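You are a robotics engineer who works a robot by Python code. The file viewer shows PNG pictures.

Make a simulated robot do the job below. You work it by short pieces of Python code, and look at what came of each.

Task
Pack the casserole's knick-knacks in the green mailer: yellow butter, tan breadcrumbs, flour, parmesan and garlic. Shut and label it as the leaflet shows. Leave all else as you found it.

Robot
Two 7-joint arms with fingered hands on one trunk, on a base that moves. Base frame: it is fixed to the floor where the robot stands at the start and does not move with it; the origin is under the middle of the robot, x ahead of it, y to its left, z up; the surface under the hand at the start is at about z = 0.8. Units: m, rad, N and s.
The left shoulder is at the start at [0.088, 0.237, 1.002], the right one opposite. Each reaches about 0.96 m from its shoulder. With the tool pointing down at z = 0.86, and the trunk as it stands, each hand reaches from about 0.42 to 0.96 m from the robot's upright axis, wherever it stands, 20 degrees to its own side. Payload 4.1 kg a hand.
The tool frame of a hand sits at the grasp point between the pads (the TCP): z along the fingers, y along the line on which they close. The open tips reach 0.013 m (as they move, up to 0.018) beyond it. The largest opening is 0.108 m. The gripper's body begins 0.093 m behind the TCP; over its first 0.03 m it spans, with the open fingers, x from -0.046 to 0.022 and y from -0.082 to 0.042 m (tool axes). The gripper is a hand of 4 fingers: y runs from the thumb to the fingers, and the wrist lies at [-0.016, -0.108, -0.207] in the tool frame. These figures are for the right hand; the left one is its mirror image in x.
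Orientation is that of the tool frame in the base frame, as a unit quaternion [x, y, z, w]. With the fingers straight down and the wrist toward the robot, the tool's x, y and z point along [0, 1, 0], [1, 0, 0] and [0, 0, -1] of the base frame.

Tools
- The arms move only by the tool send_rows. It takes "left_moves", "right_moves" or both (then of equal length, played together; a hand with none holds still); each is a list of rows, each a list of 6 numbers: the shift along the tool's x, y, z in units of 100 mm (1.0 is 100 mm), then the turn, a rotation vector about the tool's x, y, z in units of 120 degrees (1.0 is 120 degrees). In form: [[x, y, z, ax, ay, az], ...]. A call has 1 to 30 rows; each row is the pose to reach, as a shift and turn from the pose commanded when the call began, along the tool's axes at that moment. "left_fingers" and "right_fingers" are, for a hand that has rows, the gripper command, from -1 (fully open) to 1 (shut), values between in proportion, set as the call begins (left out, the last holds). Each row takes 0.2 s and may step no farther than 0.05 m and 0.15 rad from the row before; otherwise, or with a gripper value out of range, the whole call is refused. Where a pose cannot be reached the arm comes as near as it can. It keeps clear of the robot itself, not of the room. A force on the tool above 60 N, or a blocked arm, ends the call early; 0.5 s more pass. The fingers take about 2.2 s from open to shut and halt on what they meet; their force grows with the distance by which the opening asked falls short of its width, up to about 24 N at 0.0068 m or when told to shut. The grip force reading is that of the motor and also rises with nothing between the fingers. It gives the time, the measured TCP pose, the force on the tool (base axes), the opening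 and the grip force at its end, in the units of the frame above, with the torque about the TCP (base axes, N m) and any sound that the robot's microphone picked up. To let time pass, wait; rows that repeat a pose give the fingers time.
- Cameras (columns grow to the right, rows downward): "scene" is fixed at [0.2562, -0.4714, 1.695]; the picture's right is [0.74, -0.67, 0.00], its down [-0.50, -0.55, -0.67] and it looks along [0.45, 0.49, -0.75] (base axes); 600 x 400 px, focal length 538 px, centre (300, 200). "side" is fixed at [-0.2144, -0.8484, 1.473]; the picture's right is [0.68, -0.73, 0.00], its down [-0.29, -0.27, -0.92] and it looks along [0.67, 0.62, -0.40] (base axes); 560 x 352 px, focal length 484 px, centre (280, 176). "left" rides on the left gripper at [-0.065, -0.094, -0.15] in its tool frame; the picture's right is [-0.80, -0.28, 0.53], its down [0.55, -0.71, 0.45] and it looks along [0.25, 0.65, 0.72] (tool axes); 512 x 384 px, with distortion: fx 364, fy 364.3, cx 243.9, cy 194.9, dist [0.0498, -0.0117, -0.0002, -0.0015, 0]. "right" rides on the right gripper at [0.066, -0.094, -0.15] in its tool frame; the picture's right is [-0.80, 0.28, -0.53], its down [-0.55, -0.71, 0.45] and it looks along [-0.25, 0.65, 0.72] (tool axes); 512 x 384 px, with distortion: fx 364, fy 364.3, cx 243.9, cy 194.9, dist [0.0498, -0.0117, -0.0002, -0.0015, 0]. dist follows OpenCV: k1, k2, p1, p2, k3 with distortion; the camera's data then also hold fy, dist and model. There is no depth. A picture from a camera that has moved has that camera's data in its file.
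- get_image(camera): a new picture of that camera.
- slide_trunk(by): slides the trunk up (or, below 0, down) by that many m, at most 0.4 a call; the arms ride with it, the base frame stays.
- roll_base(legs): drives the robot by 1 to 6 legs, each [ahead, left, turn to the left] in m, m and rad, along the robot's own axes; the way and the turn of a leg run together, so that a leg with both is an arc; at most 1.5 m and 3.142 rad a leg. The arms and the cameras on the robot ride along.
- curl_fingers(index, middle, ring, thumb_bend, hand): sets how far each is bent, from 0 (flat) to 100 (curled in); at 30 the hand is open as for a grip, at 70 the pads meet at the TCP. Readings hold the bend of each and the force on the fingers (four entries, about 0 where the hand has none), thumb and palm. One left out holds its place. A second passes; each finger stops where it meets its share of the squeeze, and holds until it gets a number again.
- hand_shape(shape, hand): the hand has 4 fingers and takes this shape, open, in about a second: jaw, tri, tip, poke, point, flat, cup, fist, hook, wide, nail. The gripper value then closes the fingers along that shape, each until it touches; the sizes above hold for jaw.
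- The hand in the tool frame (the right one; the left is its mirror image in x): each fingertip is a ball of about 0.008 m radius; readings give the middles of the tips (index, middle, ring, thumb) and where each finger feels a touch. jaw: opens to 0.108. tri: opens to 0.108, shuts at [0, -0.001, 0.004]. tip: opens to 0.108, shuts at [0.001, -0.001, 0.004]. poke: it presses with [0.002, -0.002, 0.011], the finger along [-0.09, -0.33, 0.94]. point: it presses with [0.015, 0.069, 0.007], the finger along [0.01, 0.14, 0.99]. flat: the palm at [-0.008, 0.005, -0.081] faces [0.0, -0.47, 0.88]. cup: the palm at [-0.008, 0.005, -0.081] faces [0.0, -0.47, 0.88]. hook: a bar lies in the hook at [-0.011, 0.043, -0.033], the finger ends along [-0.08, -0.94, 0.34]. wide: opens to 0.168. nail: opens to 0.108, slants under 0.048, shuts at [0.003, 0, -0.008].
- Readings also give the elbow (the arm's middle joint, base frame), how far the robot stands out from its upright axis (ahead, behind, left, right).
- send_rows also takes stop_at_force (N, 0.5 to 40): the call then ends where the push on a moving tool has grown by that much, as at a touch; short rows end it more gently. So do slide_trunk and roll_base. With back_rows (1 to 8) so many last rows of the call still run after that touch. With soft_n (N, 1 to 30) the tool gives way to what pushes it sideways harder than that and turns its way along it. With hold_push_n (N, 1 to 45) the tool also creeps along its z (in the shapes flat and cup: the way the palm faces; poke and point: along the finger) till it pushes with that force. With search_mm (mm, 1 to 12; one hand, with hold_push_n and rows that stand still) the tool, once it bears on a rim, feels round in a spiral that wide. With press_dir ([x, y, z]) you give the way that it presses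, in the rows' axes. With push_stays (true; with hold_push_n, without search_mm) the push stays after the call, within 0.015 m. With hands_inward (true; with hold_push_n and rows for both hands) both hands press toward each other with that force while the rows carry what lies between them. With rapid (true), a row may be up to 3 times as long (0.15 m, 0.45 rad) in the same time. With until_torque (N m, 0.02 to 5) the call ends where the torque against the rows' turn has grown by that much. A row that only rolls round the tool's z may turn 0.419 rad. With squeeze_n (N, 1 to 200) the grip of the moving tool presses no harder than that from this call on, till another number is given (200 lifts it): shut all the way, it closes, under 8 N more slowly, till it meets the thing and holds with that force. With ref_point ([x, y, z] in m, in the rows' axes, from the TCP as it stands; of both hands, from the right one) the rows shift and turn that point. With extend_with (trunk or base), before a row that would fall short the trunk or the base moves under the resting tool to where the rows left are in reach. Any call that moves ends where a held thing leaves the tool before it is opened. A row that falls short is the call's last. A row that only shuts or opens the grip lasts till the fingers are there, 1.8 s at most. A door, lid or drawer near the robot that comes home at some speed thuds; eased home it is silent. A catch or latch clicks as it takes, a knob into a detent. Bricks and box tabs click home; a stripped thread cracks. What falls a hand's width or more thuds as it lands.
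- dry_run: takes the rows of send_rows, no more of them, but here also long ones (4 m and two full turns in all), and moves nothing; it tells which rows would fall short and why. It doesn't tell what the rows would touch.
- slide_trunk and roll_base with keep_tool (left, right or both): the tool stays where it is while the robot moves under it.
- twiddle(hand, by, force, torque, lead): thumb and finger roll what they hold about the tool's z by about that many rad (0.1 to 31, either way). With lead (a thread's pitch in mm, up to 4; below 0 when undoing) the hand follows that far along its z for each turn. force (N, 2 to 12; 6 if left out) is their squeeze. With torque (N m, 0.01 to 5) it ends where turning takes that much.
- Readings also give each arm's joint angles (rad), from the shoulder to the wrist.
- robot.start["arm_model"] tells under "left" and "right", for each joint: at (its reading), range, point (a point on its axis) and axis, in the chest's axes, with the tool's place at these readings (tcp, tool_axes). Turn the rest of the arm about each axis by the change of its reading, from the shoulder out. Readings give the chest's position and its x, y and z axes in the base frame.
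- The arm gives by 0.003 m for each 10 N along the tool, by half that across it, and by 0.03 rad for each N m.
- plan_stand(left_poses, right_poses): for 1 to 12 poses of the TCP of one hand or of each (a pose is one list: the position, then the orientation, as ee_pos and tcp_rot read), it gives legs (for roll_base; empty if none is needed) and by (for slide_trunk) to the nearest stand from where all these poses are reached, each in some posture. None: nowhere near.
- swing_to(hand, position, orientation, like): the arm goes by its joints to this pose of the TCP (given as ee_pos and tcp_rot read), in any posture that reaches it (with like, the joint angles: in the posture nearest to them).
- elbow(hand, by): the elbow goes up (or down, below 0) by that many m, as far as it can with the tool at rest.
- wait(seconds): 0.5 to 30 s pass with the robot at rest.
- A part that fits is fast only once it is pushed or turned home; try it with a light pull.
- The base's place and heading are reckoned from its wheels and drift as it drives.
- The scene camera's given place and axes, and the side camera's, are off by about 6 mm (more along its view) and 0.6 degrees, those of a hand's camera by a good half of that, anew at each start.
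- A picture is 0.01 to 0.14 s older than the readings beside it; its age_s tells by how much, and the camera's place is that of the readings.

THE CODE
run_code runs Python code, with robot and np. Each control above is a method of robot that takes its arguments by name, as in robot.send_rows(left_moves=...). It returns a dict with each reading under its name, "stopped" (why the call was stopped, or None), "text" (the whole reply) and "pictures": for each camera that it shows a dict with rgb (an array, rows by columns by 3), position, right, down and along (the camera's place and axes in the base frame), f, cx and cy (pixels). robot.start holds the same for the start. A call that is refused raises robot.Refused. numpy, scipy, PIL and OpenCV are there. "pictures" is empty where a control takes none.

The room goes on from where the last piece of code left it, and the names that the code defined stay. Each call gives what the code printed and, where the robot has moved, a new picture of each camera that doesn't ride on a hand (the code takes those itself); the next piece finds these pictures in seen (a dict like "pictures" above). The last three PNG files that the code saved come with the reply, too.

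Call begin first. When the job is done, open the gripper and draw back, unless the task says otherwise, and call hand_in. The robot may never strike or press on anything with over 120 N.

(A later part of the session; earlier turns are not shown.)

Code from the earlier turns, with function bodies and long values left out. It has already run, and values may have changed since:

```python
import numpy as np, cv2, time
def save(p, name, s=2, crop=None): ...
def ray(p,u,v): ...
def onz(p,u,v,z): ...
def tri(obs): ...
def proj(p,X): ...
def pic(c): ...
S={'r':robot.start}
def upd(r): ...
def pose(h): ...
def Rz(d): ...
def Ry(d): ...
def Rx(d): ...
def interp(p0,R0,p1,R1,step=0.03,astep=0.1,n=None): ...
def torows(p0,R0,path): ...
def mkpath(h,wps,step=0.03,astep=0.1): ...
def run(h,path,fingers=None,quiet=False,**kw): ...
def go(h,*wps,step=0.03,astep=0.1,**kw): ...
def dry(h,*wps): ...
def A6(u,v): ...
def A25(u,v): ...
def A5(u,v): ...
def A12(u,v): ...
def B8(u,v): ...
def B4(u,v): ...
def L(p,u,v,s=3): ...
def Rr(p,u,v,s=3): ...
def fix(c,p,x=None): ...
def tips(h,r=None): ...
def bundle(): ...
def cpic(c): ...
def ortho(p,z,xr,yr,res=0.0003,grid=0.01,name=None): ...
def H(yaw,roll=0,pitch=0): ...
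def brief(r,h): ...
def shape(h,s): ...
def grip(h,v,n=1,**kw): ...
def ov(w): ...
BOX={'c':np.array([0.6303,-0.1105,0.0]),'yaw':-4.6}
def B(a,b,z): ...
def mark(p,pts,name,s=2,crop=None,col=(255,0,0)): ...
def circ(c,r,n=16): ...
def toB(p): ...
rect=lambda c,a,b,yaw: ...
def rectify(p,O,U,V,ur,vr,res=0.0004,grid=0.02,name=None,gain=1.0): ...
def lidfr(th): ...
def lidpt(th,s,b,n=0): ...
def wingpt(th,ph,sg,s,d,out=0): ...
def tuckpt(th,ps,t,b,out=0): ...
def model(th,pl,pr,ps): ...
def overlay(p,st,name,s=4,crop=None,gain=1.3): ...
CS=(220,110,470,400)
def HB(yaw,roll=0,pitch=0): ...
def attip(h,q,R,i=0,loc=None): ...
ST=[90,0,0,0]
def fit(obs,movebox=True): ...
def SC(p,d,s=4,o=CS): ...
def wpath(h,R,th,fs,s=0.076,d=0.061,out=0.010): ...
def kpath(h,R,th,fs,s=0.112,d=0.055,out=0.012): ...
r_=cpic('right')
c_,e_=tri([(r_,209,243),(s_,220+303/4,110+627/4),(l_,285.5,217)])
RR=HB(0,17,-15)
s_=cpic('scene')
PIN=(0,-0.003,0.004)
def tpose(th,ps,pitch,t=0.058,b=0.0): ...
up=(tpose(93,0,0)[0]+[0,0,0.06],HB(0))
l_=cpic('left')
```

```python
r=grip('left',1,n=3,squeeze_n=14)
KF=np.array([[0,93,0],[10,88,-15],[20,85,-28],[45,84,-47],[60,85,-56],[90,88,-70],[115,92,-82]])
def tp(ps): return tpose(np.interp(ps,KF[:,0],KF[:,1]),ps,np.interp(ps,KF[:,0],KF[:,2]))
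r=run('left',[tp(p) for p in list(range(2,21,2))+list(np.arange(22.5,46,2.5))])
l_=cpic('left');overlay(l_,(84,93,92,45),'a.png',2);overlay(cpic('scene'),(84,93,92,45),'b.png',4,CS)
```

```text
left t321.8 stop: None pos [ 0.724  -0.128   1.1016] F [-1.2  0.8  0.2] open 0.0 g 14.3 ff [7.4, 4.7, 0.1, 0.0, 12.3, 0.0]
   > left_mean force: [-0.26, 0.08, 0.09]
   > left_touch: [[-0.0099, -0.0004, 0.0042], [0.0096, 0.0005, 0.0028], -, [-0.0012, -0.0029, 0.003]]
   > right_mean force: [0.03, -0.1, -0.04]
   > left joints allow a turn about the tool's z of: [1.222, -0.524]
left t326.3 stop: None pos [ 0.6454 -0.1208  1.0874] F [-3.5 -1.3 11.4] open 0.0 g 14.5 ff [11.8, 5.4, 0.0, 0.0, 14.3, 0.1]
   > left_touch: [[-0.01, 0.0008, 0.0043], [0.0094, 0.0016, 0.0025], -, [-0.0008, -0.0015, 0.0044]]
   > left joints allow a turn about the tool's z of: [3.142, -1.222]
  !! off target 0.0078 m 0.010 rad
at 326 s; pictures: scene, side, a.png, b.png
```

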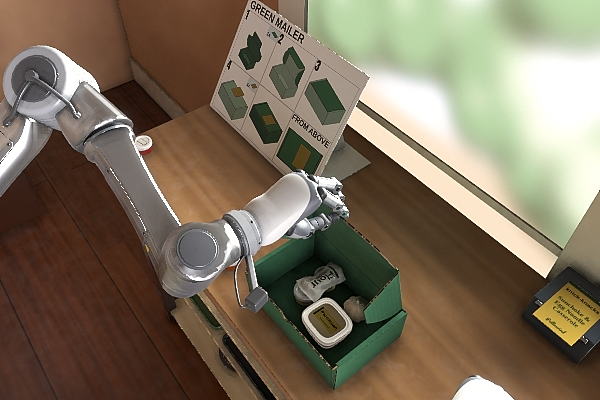

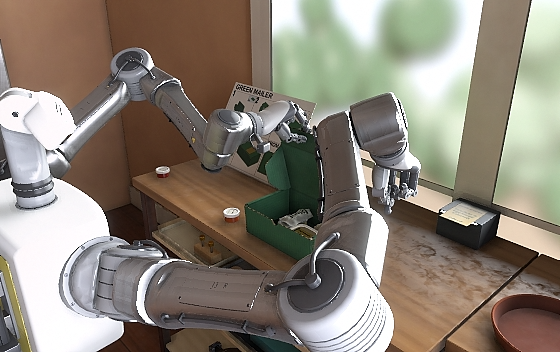

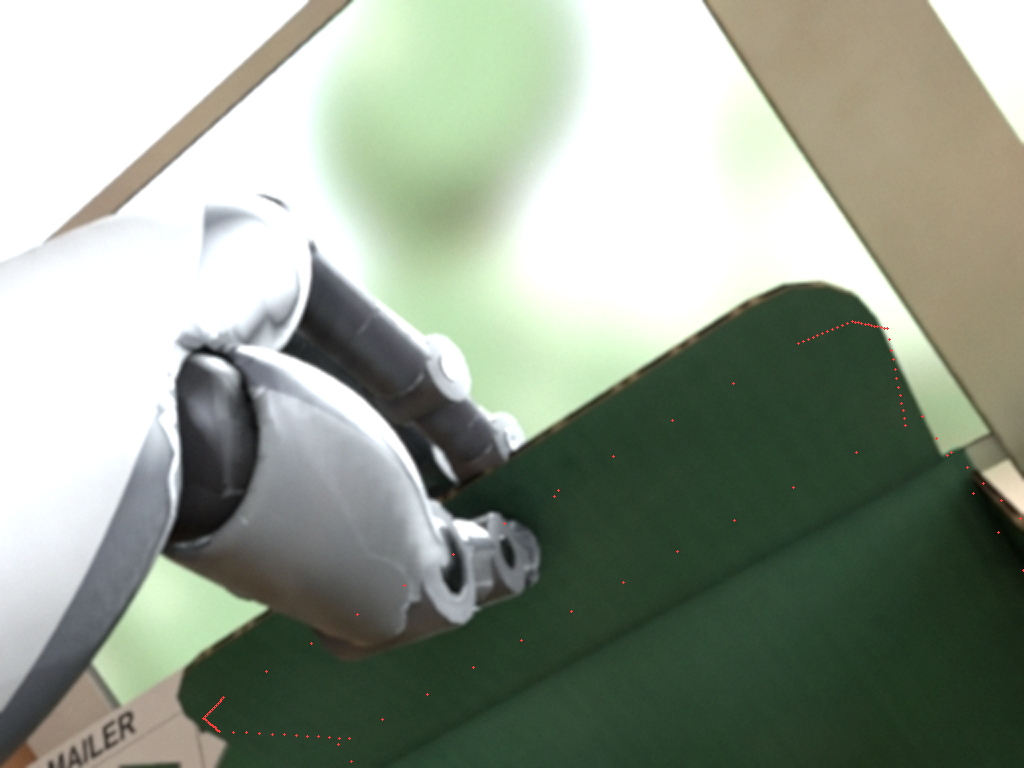

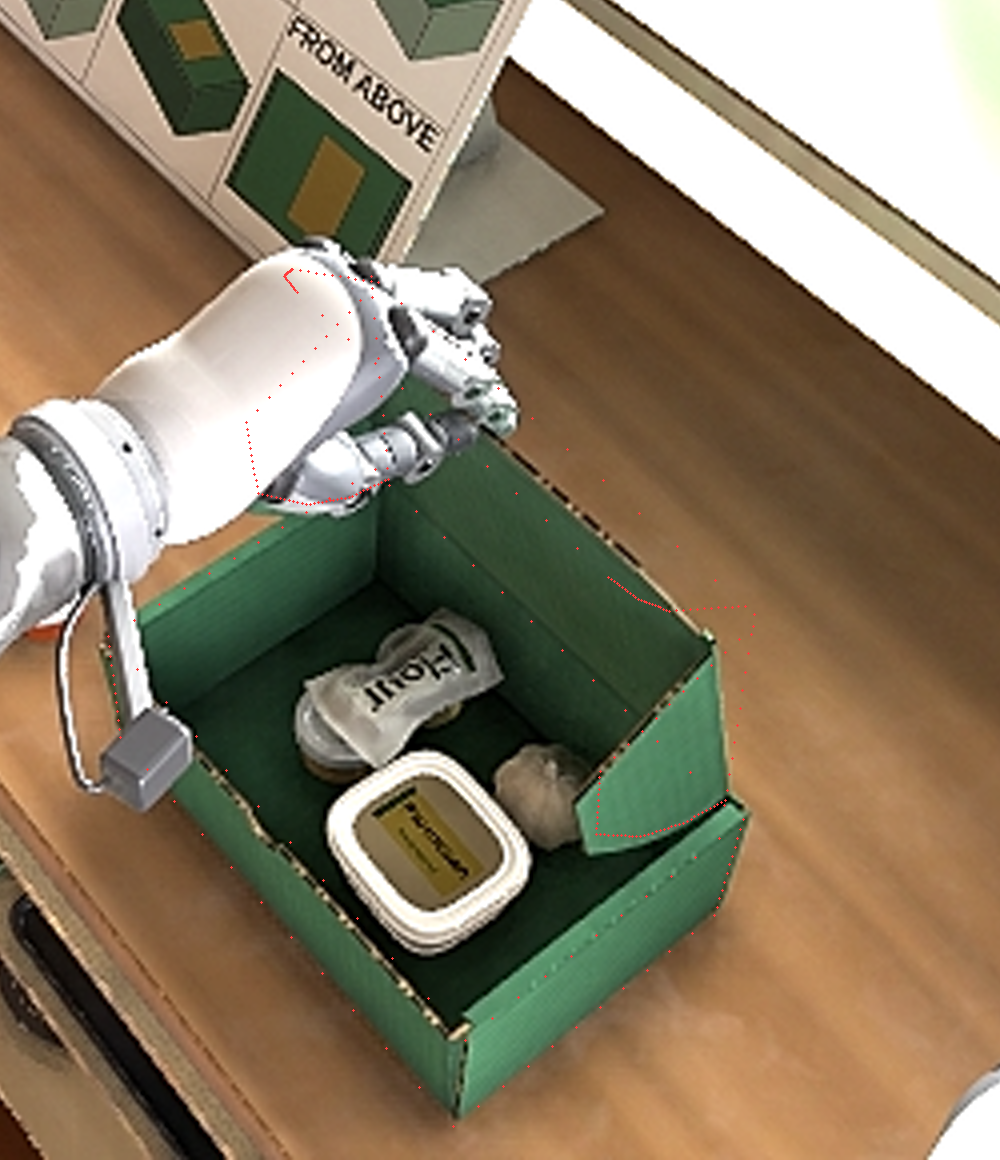

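```python
s_=fix('scene',seen['scene']);ST[:]=[78,93,92,25]
fit(SC(s_,dict(FRt=(466,1032),FRb=(457,1117),BRt=(748,814),BRb=(724,908),lidR=(712,635),wR=(575,803),wR2=(587,853)))+SC(l_,dict(lidR=(962,450),tR=(835,286),tL=(186,668)),2,(0,0)))
r=run('left',[tp(p) for p in np.arange(48,79,2.5)])
l_=cpic('left');overlay(l_,(85,93,92,70),'a.png',2);overlay(cpic('scene'),(85,93,92,70),'b.png',4,CS)
```

```text
box [ 0.641  -0.121  -5.7324] angles [74.8411 93.     92.1318 17.4874] res [ 0.6 -1.2  0.  -0.6  1.6  0.9  0.3  1.2  1.4  3.9 -1.3  1.1 -0.7  0.6  1.1 -3.8 -5.  -1.9  2.7  5.5]
left t329.4 stop: None pos [ 0.6522 -0.1232  1.0487] F [-1.2 -0.8  6.2] open 0.0 g 14.3 ff [13.5, 4.3, 0.0, 0.1, 11.9, 0.1]
   > left_touch: [[-0.0077, 0.001, 0.0077], [0.009, 0.0007, 0.0058], -, [-0.0013, -0.004, 0.0002]]
   > left joints allow a turn about the tool's z of: [3.491, -0.873]
  !! off target 0.0045 m 0.006 rad
at 329 s; pictures: scene, side, a.png, b.png
```

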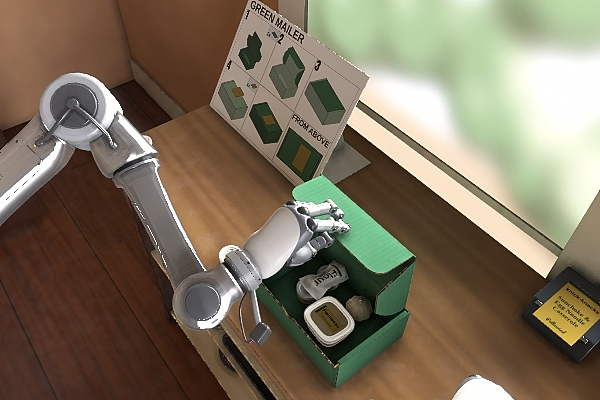

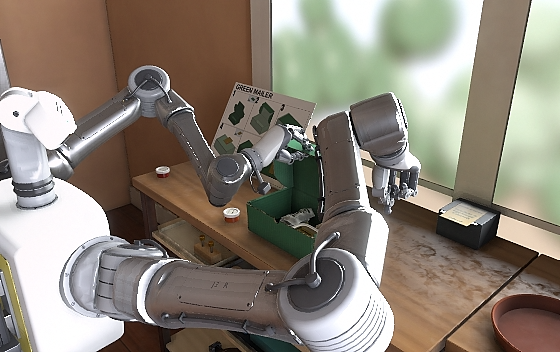

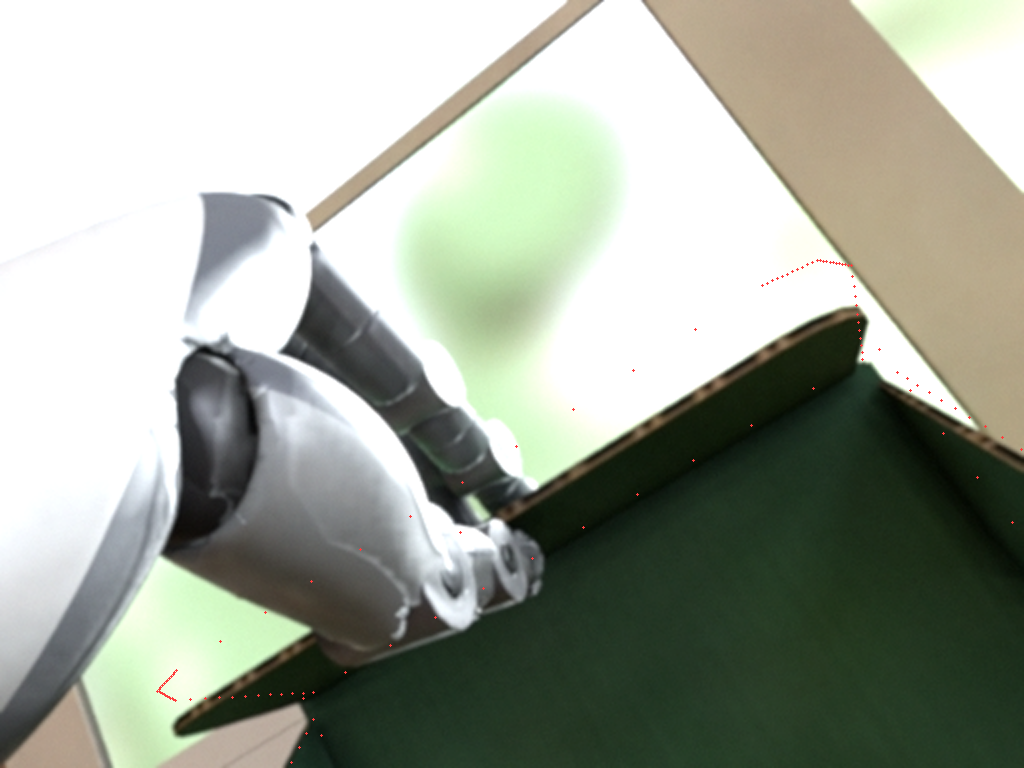

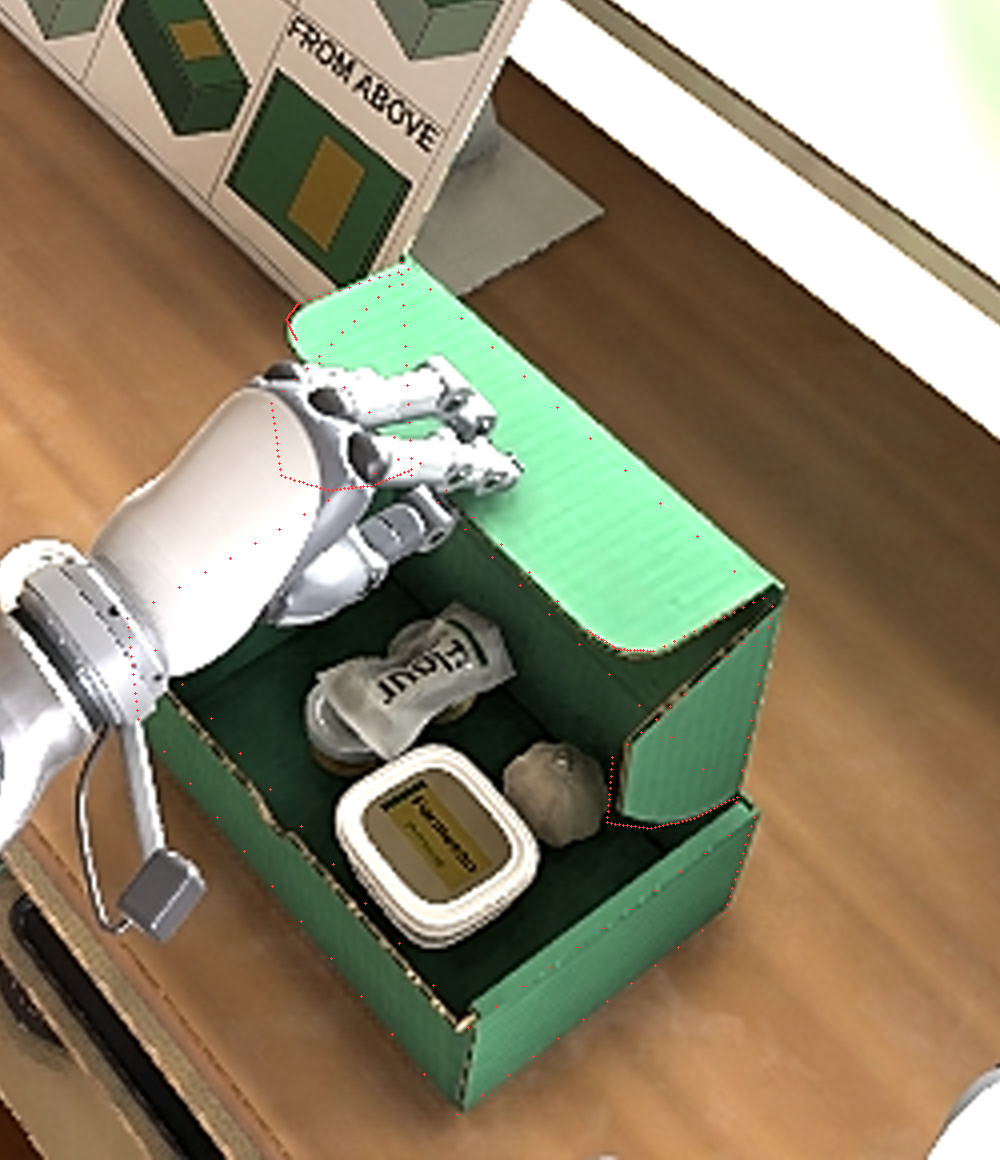

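```python
s_=fix('scene',seen['scene']);ST[:]=[86,93,92,78]
fit(SC(s_,dict(FRt=(476,1022),FRb=(465,1108),BRt=(758,812),BRb=(733,905),lidR=(783,586),lidL=(410,256),wR=(627,743),wR2=(618,818),tR=(640,652),tL=(289,318))))
print(toB(pose('left')[0]))
r=run('left',[tp(p) for p in np.arange(80,109,2.5)])
l_=cpic('left');s_=cpic('scene');overlay(l_,(90,93,92,108),'a.png',2);overlay(s_,(90,93,92,108),'b.png',4,CS)
```

```text
box [ 0.6432 -0.1208 -4.8169] angles [86.7416 93.     91.3966 75.5593] res [ 0.5  0.3  0.2  0.7  0.1 -0.5 -1.   0.1  0.8  1.6 -0.5 -0.3  0.6  0.4  0.4 -1.3 -2.3 -1.6  1.3  1. ]
[ 0.0092 -0.0016  1.0487]
left t332.3 stop: None pos [ 0.6644 -0.1214  1.0292] F [-1.9 -2.1  7.3] open 0.0 g 14.3 ff [14.9, 7.0, 0.1, 0.0, 14.4, 0.0]
   > left_touch: [[-0.0108, 0.0013, 0.0063], [0.007, 0.0033, 0.0098], -, [-0.0008, -0.0064, -0.0032]]
   > left joints allow a turn about the tool's z of: [3.316, -1.571]
at 332 s; pictures: scene, side, a.png, b.png
```

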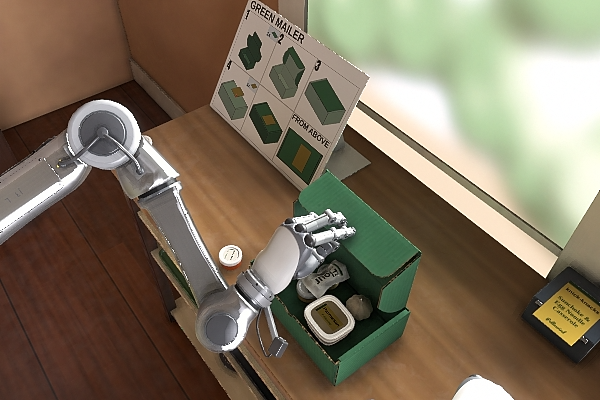

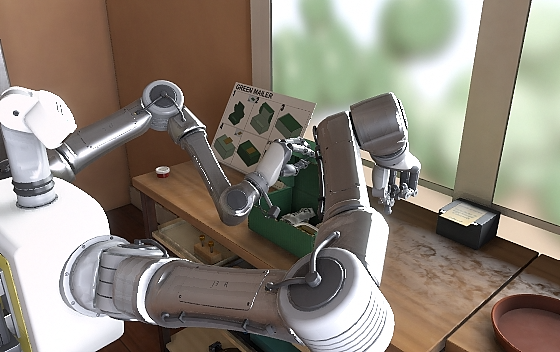

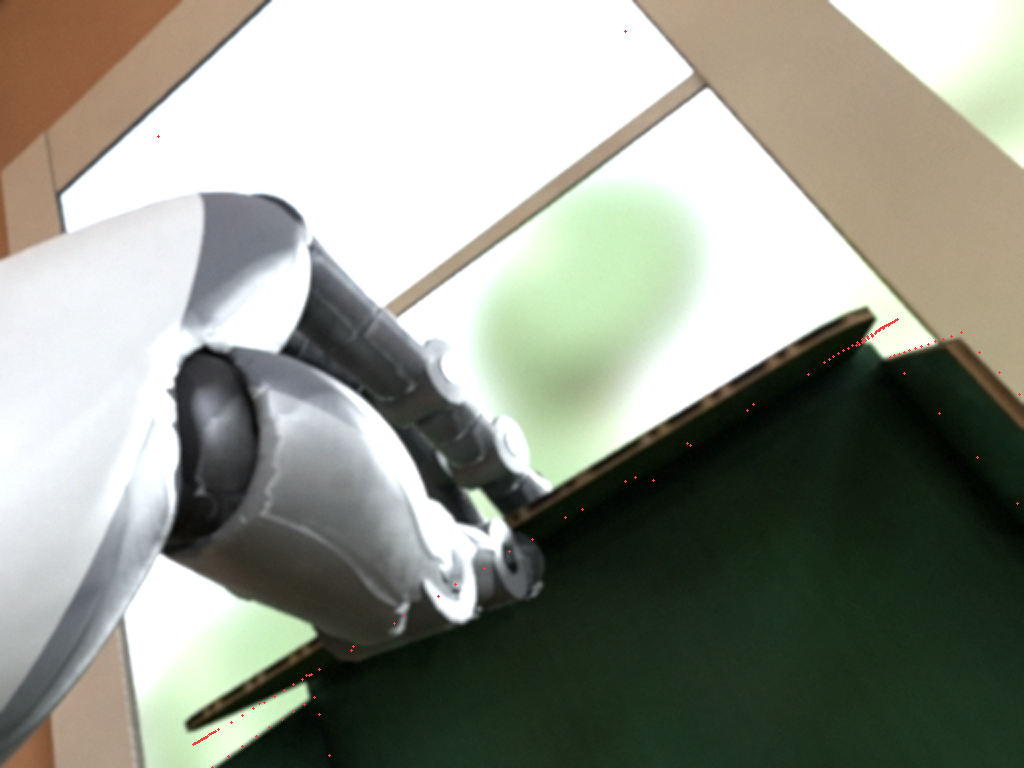

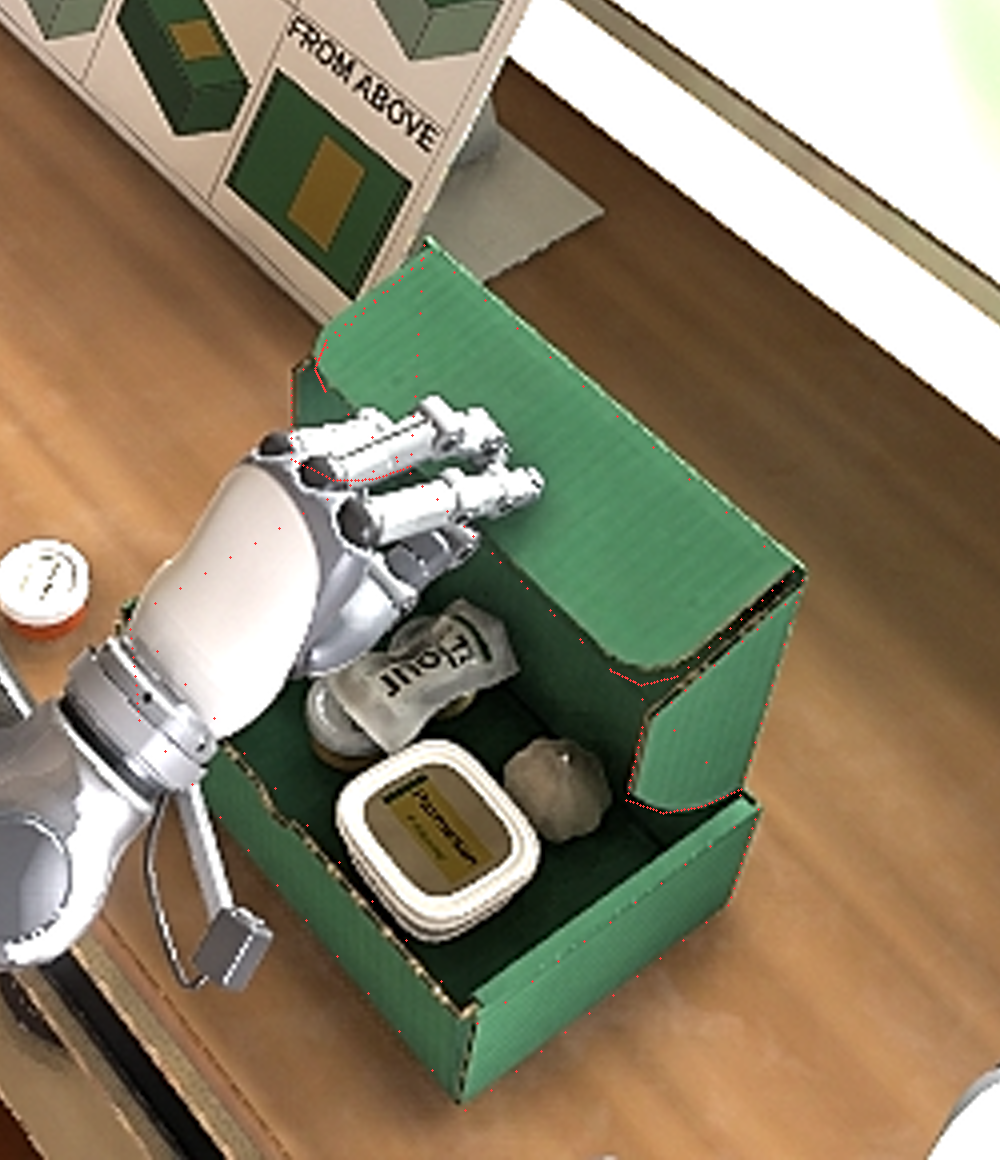

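```python
r=run('left',[tpose(th,ps,-78) for th,ps in [(89,108),(87,109),(85,110),(85,112),(85,114),(85,116)]])
s_=cpic('scene');overlay(s_,(85,93,92,110),'c.png',4,CS)
r=run('left',[tpose(np.interp(ps,[72,116],[87,85]),ps,np.interp(ps,[72,116],[-66,-78])) for ps in np.arange(112,71,-4)])
grip('left',ov(0.05),n=2)
p,R=pose('left')
go('left',p+R.apply([0,0,-0.06]),step=0.012)
l_=cpic('left');s_=cpic('scene');overlay(l_,(90,93,92,72),'a.png',2);overlay(s_,(90,93,92,72),'b.png',4,CS)
```

```text
left t334.0 stop: None pos [ 0.6568 -0.1205  1.0152] F [-2.6  0.2 14.3] open 0.0 g 14.2 ff [18.2, 13.6, 0.0, 0.0, 16.5, 0.0]
   > left_touch: [[-0.0103, 0.0038, 0.0087], [0.005, 0.0073, 0.0128], -, [-0.0016, -0.0109, -0.0073]]
   > left joints allow a turn about the tool's z of: [3.316, -1.571]
left t336.7 stop: None pos [ 0.6607 -0.1236  1.0533] F [ 0.4 -0.3  0.6] open 0.0 g 13.6 ff [8.4, 2.3, 0.0, 0.0, 9.7, 0.0]
   > left_touch: [[-0.0083, -0.0004, 0.0058], [0.0085, 0.0, 0.0053], -, [-0.0006, -0.0034, 0.0018]]
   > left joints allow a turn about the tool's z of: [3.316, -0.873]
  !! off target 0.0080 m 0.028 rad
left t338.6 stop: None pos [ 0.6609 -0.1233  1.053 ] F [-0.5 -0.5  0.4] open 0.0495 g 0.2 ff [0.0, 0.0, 0.0, 0.0, 0.0, 0.0]
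   > left_mean force: [-0.02, 0.06, 0.08]
   > right_mean force: [-0.13, -0.07, 0.06]
   > left joints allow a turn about the tool's z of: [3.316, -0.873]
left t340.2 stop: None pos [ 0.6046 -0.1207  1.0779] F [ 0.3  0.4 -0.4] open 0.0495 g 0.0 ff [0.0, 0.1, 0.0, 0.0, 0.0, 0.0]
   > left joints allow a turn about the tool's z of: [3.316, -0.698]
at 340 s; pictures: scene, side, c.png, a.png, b.png
```

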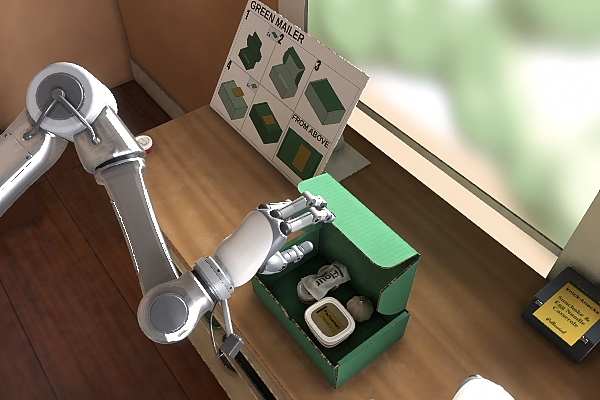

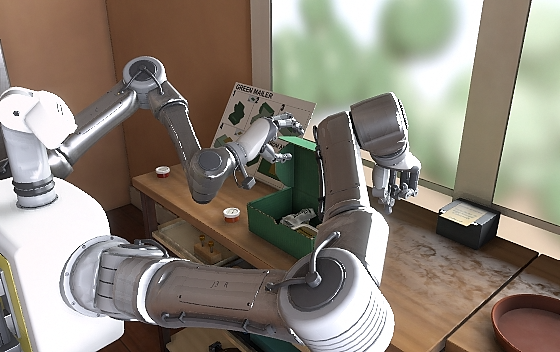

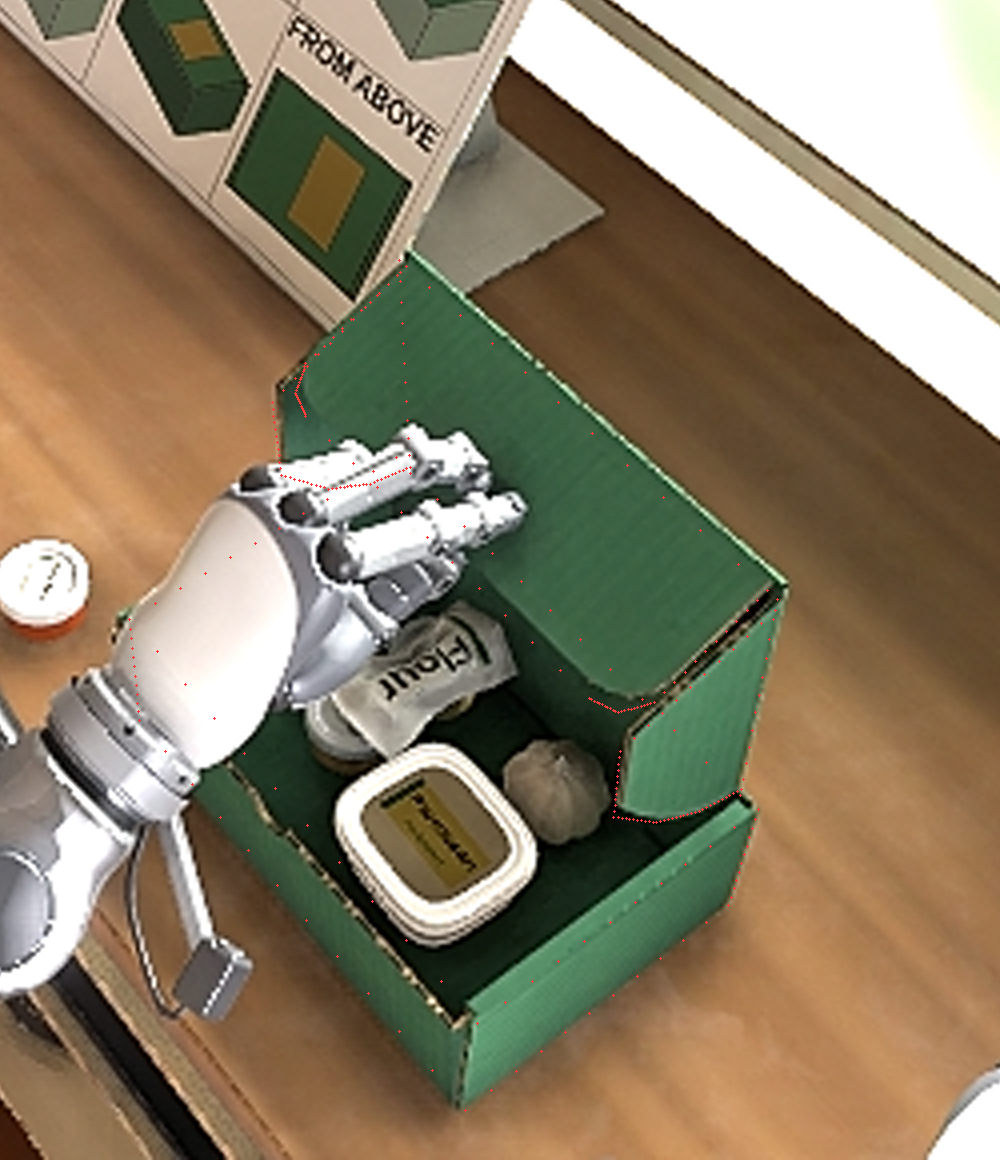

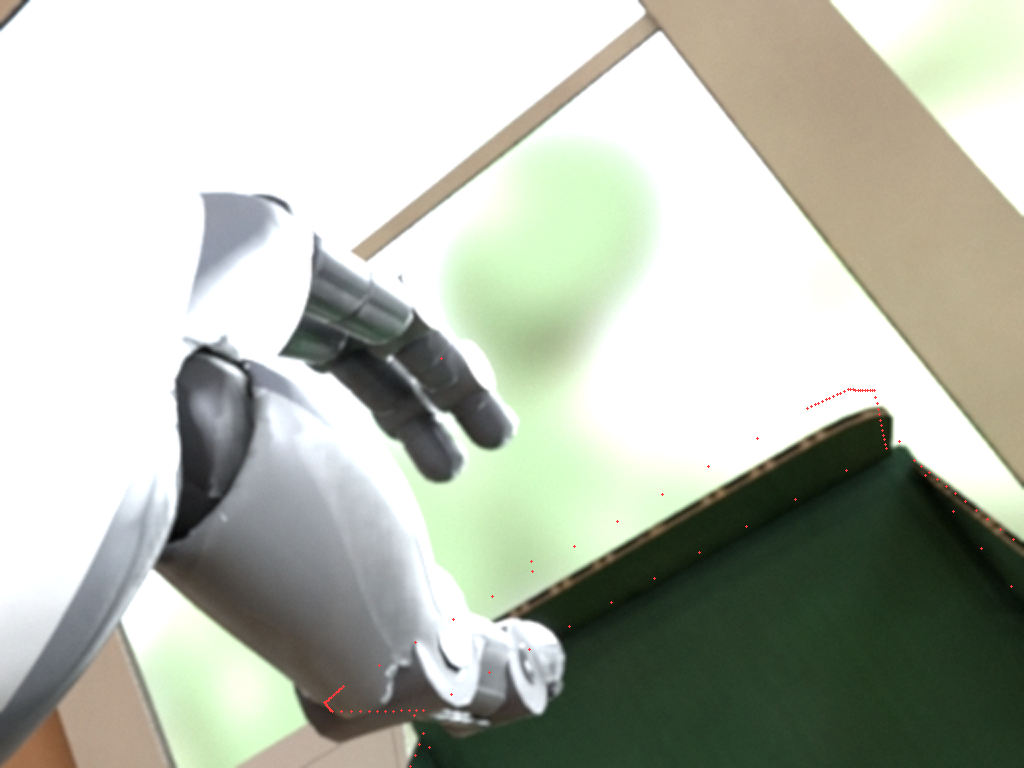

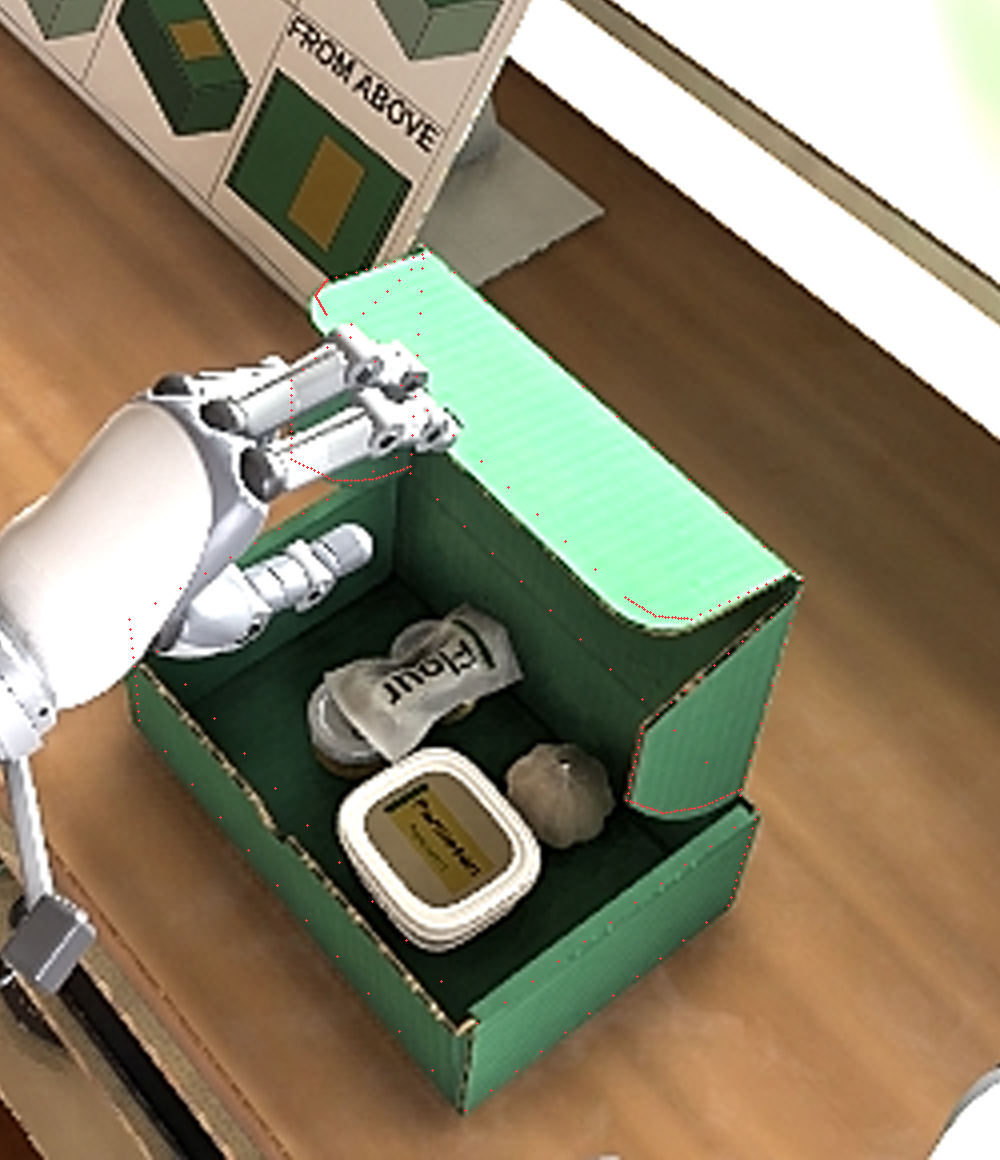

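```python
shape('left','jaw')
go('left',(B(-0.06,0.0,1.13),HB(0,0,-20)))
grip('left',ov(0.069),n=2);print(np.array(S['r']['left_fingertips']))
s_=fix('scene',seen['scene']);ST[:]=[89,93,92,75]
fit(SC(s_,dict(FRt=(476,1024),FRb=(465,1110),BRt=(758,814),BRb=(733,907),lidR=(801,581),lidL=(424,249),wR=(641,730),wR2=(631,805),tR=(660,632),tL=(311,306),FLb=(133,722))))
THB=np.array(S['r']['left_fingertips'][3]);FIN=np.mean(S['r']['left_fingertips'][:2],0)
def thpose(th,ps,pitch,t=0.05,out=0.0095,b=0.0): return attip('left',tuckpt(th,ps,t,b,out),HB(0,0,pitch),loc=THB)
dry('left',thpose(89,75,-5,out=0.03),thpose(85,90,-5),thpose(65,90,0),thpose(43,85,0),thpose(30,108,-23))
go('left',thpose(89,75,-5,out=0.035))
go('left',thpose(89,75,-5,out=0.015),step=0.008)
l_=cpic('left');s_=cpic('scene');overlay(l_,ST,'a.png',2);overlay(s_,ST,'b.png',4,CS)
```

```text
[[-0.0091  0.0614  0.0038]
 [ 0.0097  0.0606  0.0037]
 [ 0.028   0.0518  0.0011]
 [ 0.0066 -0.0608  0.0024]]
left t343.2 stop: None pos [ 0.5833 -0.1117  1.1309] F [-0.4 -0.5 -0.3] open 0.1045 g 0.0 ff [0.1, 0.1, 0.0, 0.1, 0.0, 0.1]
   > left joints allow a turn about the tool's z of: [2.967, -1.571]
  !! off target 0.0042 m 0.002 rad
left t344.6 stop: None pos [ 0.5834 -0.1117  1.1307] F [ 0.3 -0.1  0.1] open 0.0701 g 0.1 ff [0.1, 0.0, 0.0, 0.1, 0.0, 0.1]
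   > left_mean force: [0.07, -0.08, 0.04]
   > right_mean force: [0.07, 0.05, 0.14]
   > left joints allow a turn about the tool's z of: [2.967, -1.571]
[[-0.0089  0.0423  0.0048]
 [ 0.0104  0.042   0.0042]
 [ 0.0264  0.0434  0.0002]
 [ 0.0039 -0.0415  0.0026]]
box [ 0.6421 -0.1216 -4.7031] angles [90.1443 93.     91.4341 76.0438] res [ 0.5  0.5  0.2  0.9  0.1 -0.5 -1.1  0.1  0.6  0.3 -0.1 -0.4  0.9  0.1 -0.7 -0.3 -1.9 -1.   0.4  0.3  1.4  0.3]
every row is in reach
left fingertips at the last pose, as now bent (base frame): [[0.643, -0.136, 0.946], [0.644, -0.118, 0.947], [0.645, -0.101, 0.951], [0.566, -0.118, 0.915]]
left t346.1 stop: None pos [ 0.7156 -0.1328  1.0897] F [-0.8  0.1  0.3] open 0.07 g 0.0 ff [0.1, 0.0, 0.0, 0.0, 0.0, 0.0]
   > left joints allow a turn about the tool's z of: [1.396, -0.873]
  !! off target 0.0042 m 0.004 rad
left t347.1 stop: None pos [ 0.7181 -0.1331  1.0746] F [0.3 0.4 0.5] open 0.07 g 0.0 ff [0.1, 0.1, 0.0, 0.0, 0.0, 0.0]
   > left joints allow a turn about the tool's z of: [1.396, -0.873]
  !! off target 0.0048 m 0.002 rad
at 347 s; pictures: scene, side, a.png, b.png
```

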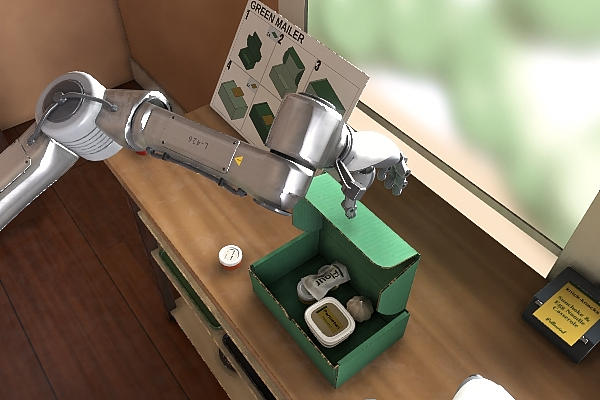

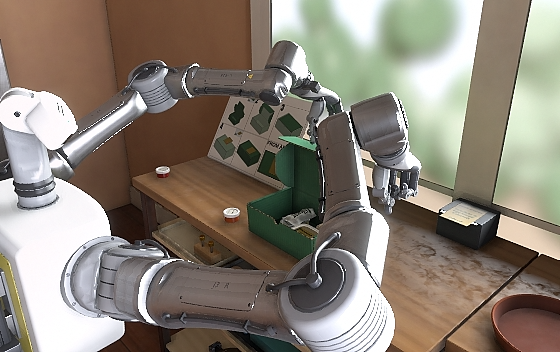

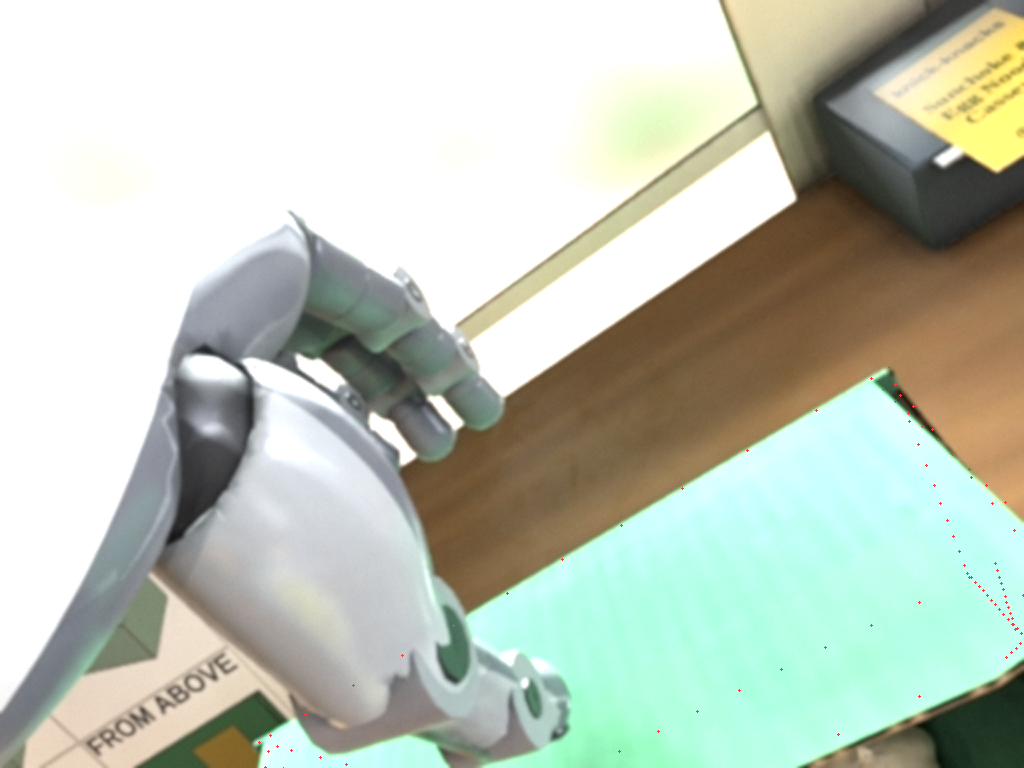

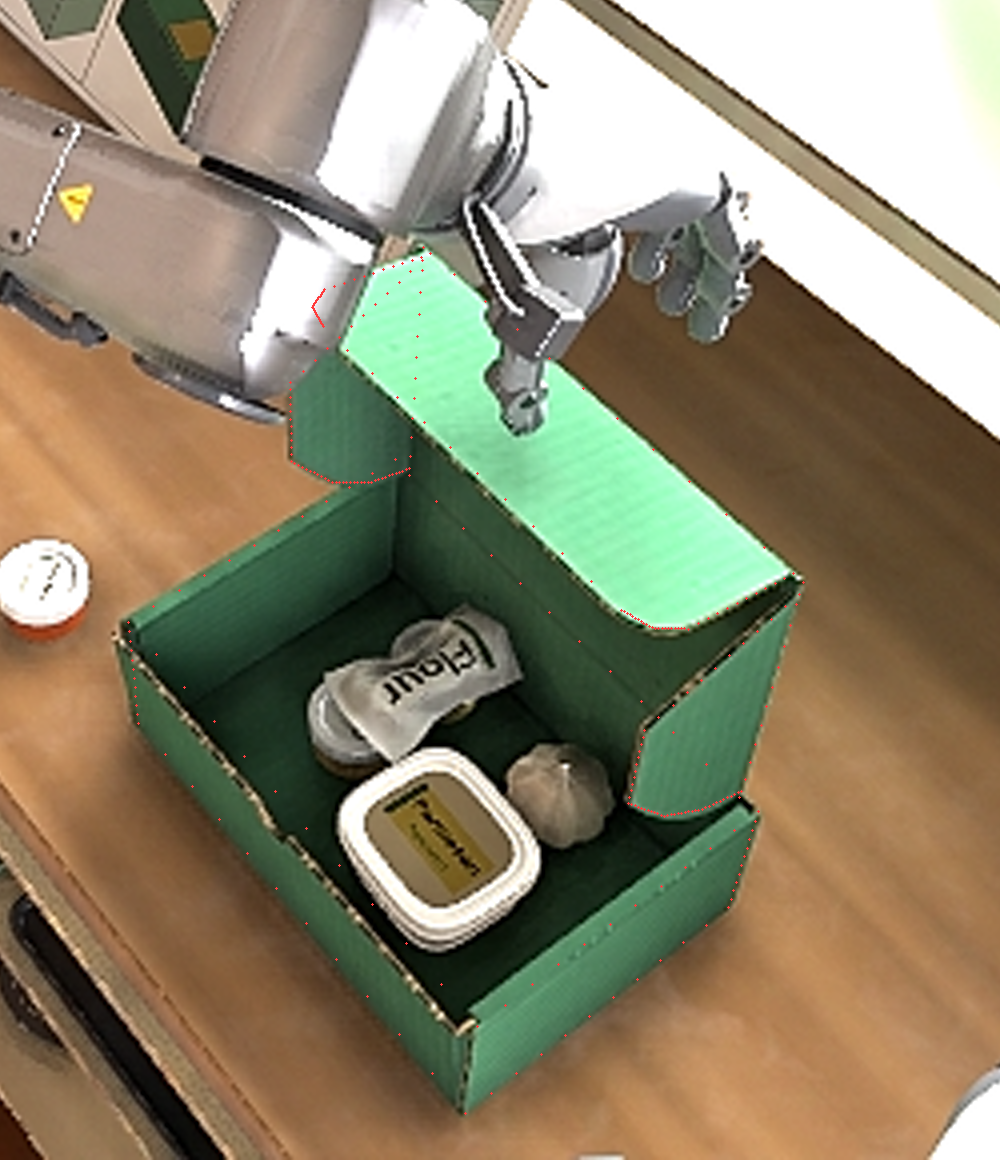

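```python
K2=np.array([[43,87],[53,88],[65,88],[75,86],[85,81],[90,76]])
def c1(th): return thpose(th,np.interp(th,K2[:,0],K2[:,1]),np.interp(th,[43,90],[0,-5]))
go('left',c1(90),step=0.004)
r=run('left',[c1(t) for t in np.arange(88.5,61,-1.5)],stop_at_force=8)
print(toB(tips('left')[3]),tuckpt(61.5,88,0.05,0,0.0095))
l_=cpic('left');s_=cpic('scene');overlay(l_,(62,93,92,88),'a.png',2);overlay(s_,(62,93,92,88),'b.png',4,CS)
```

```text
left t347.7 stop: None pos [ 0.7152 -0.1302  1.068 ] F [-0.4  0.5  0.4] open 0.07 g 0.0 ff [0.0, 0.0, 0.0, 0.1, 0.0, 0.0]
   > left joints allow a turn about the tool's z of: [1.571, -0.873]
left t352.1 stop: None pos [ 0.6376 -0.126   1.0138] F [ 0.4 -0.1  2.6] open 0.0605 g 3.2 ff [1.6, 1.0, 0.0, 0.0, 1.7, 0.1]
   > left_touch: [[-0.0079, 0.0326, 0.0073], [0.01, 0.0329, 0.0073], -, [0.0033, -0.0321, 0.0094]]
   > left joints allow a turn about the tool's z of: [2.269, -1.396]
[-0.0386 -0.0017  1.0101] [-0.0444  0.      1.0073]
at 352 s; pictures: scene, side, a.png, b.png
```

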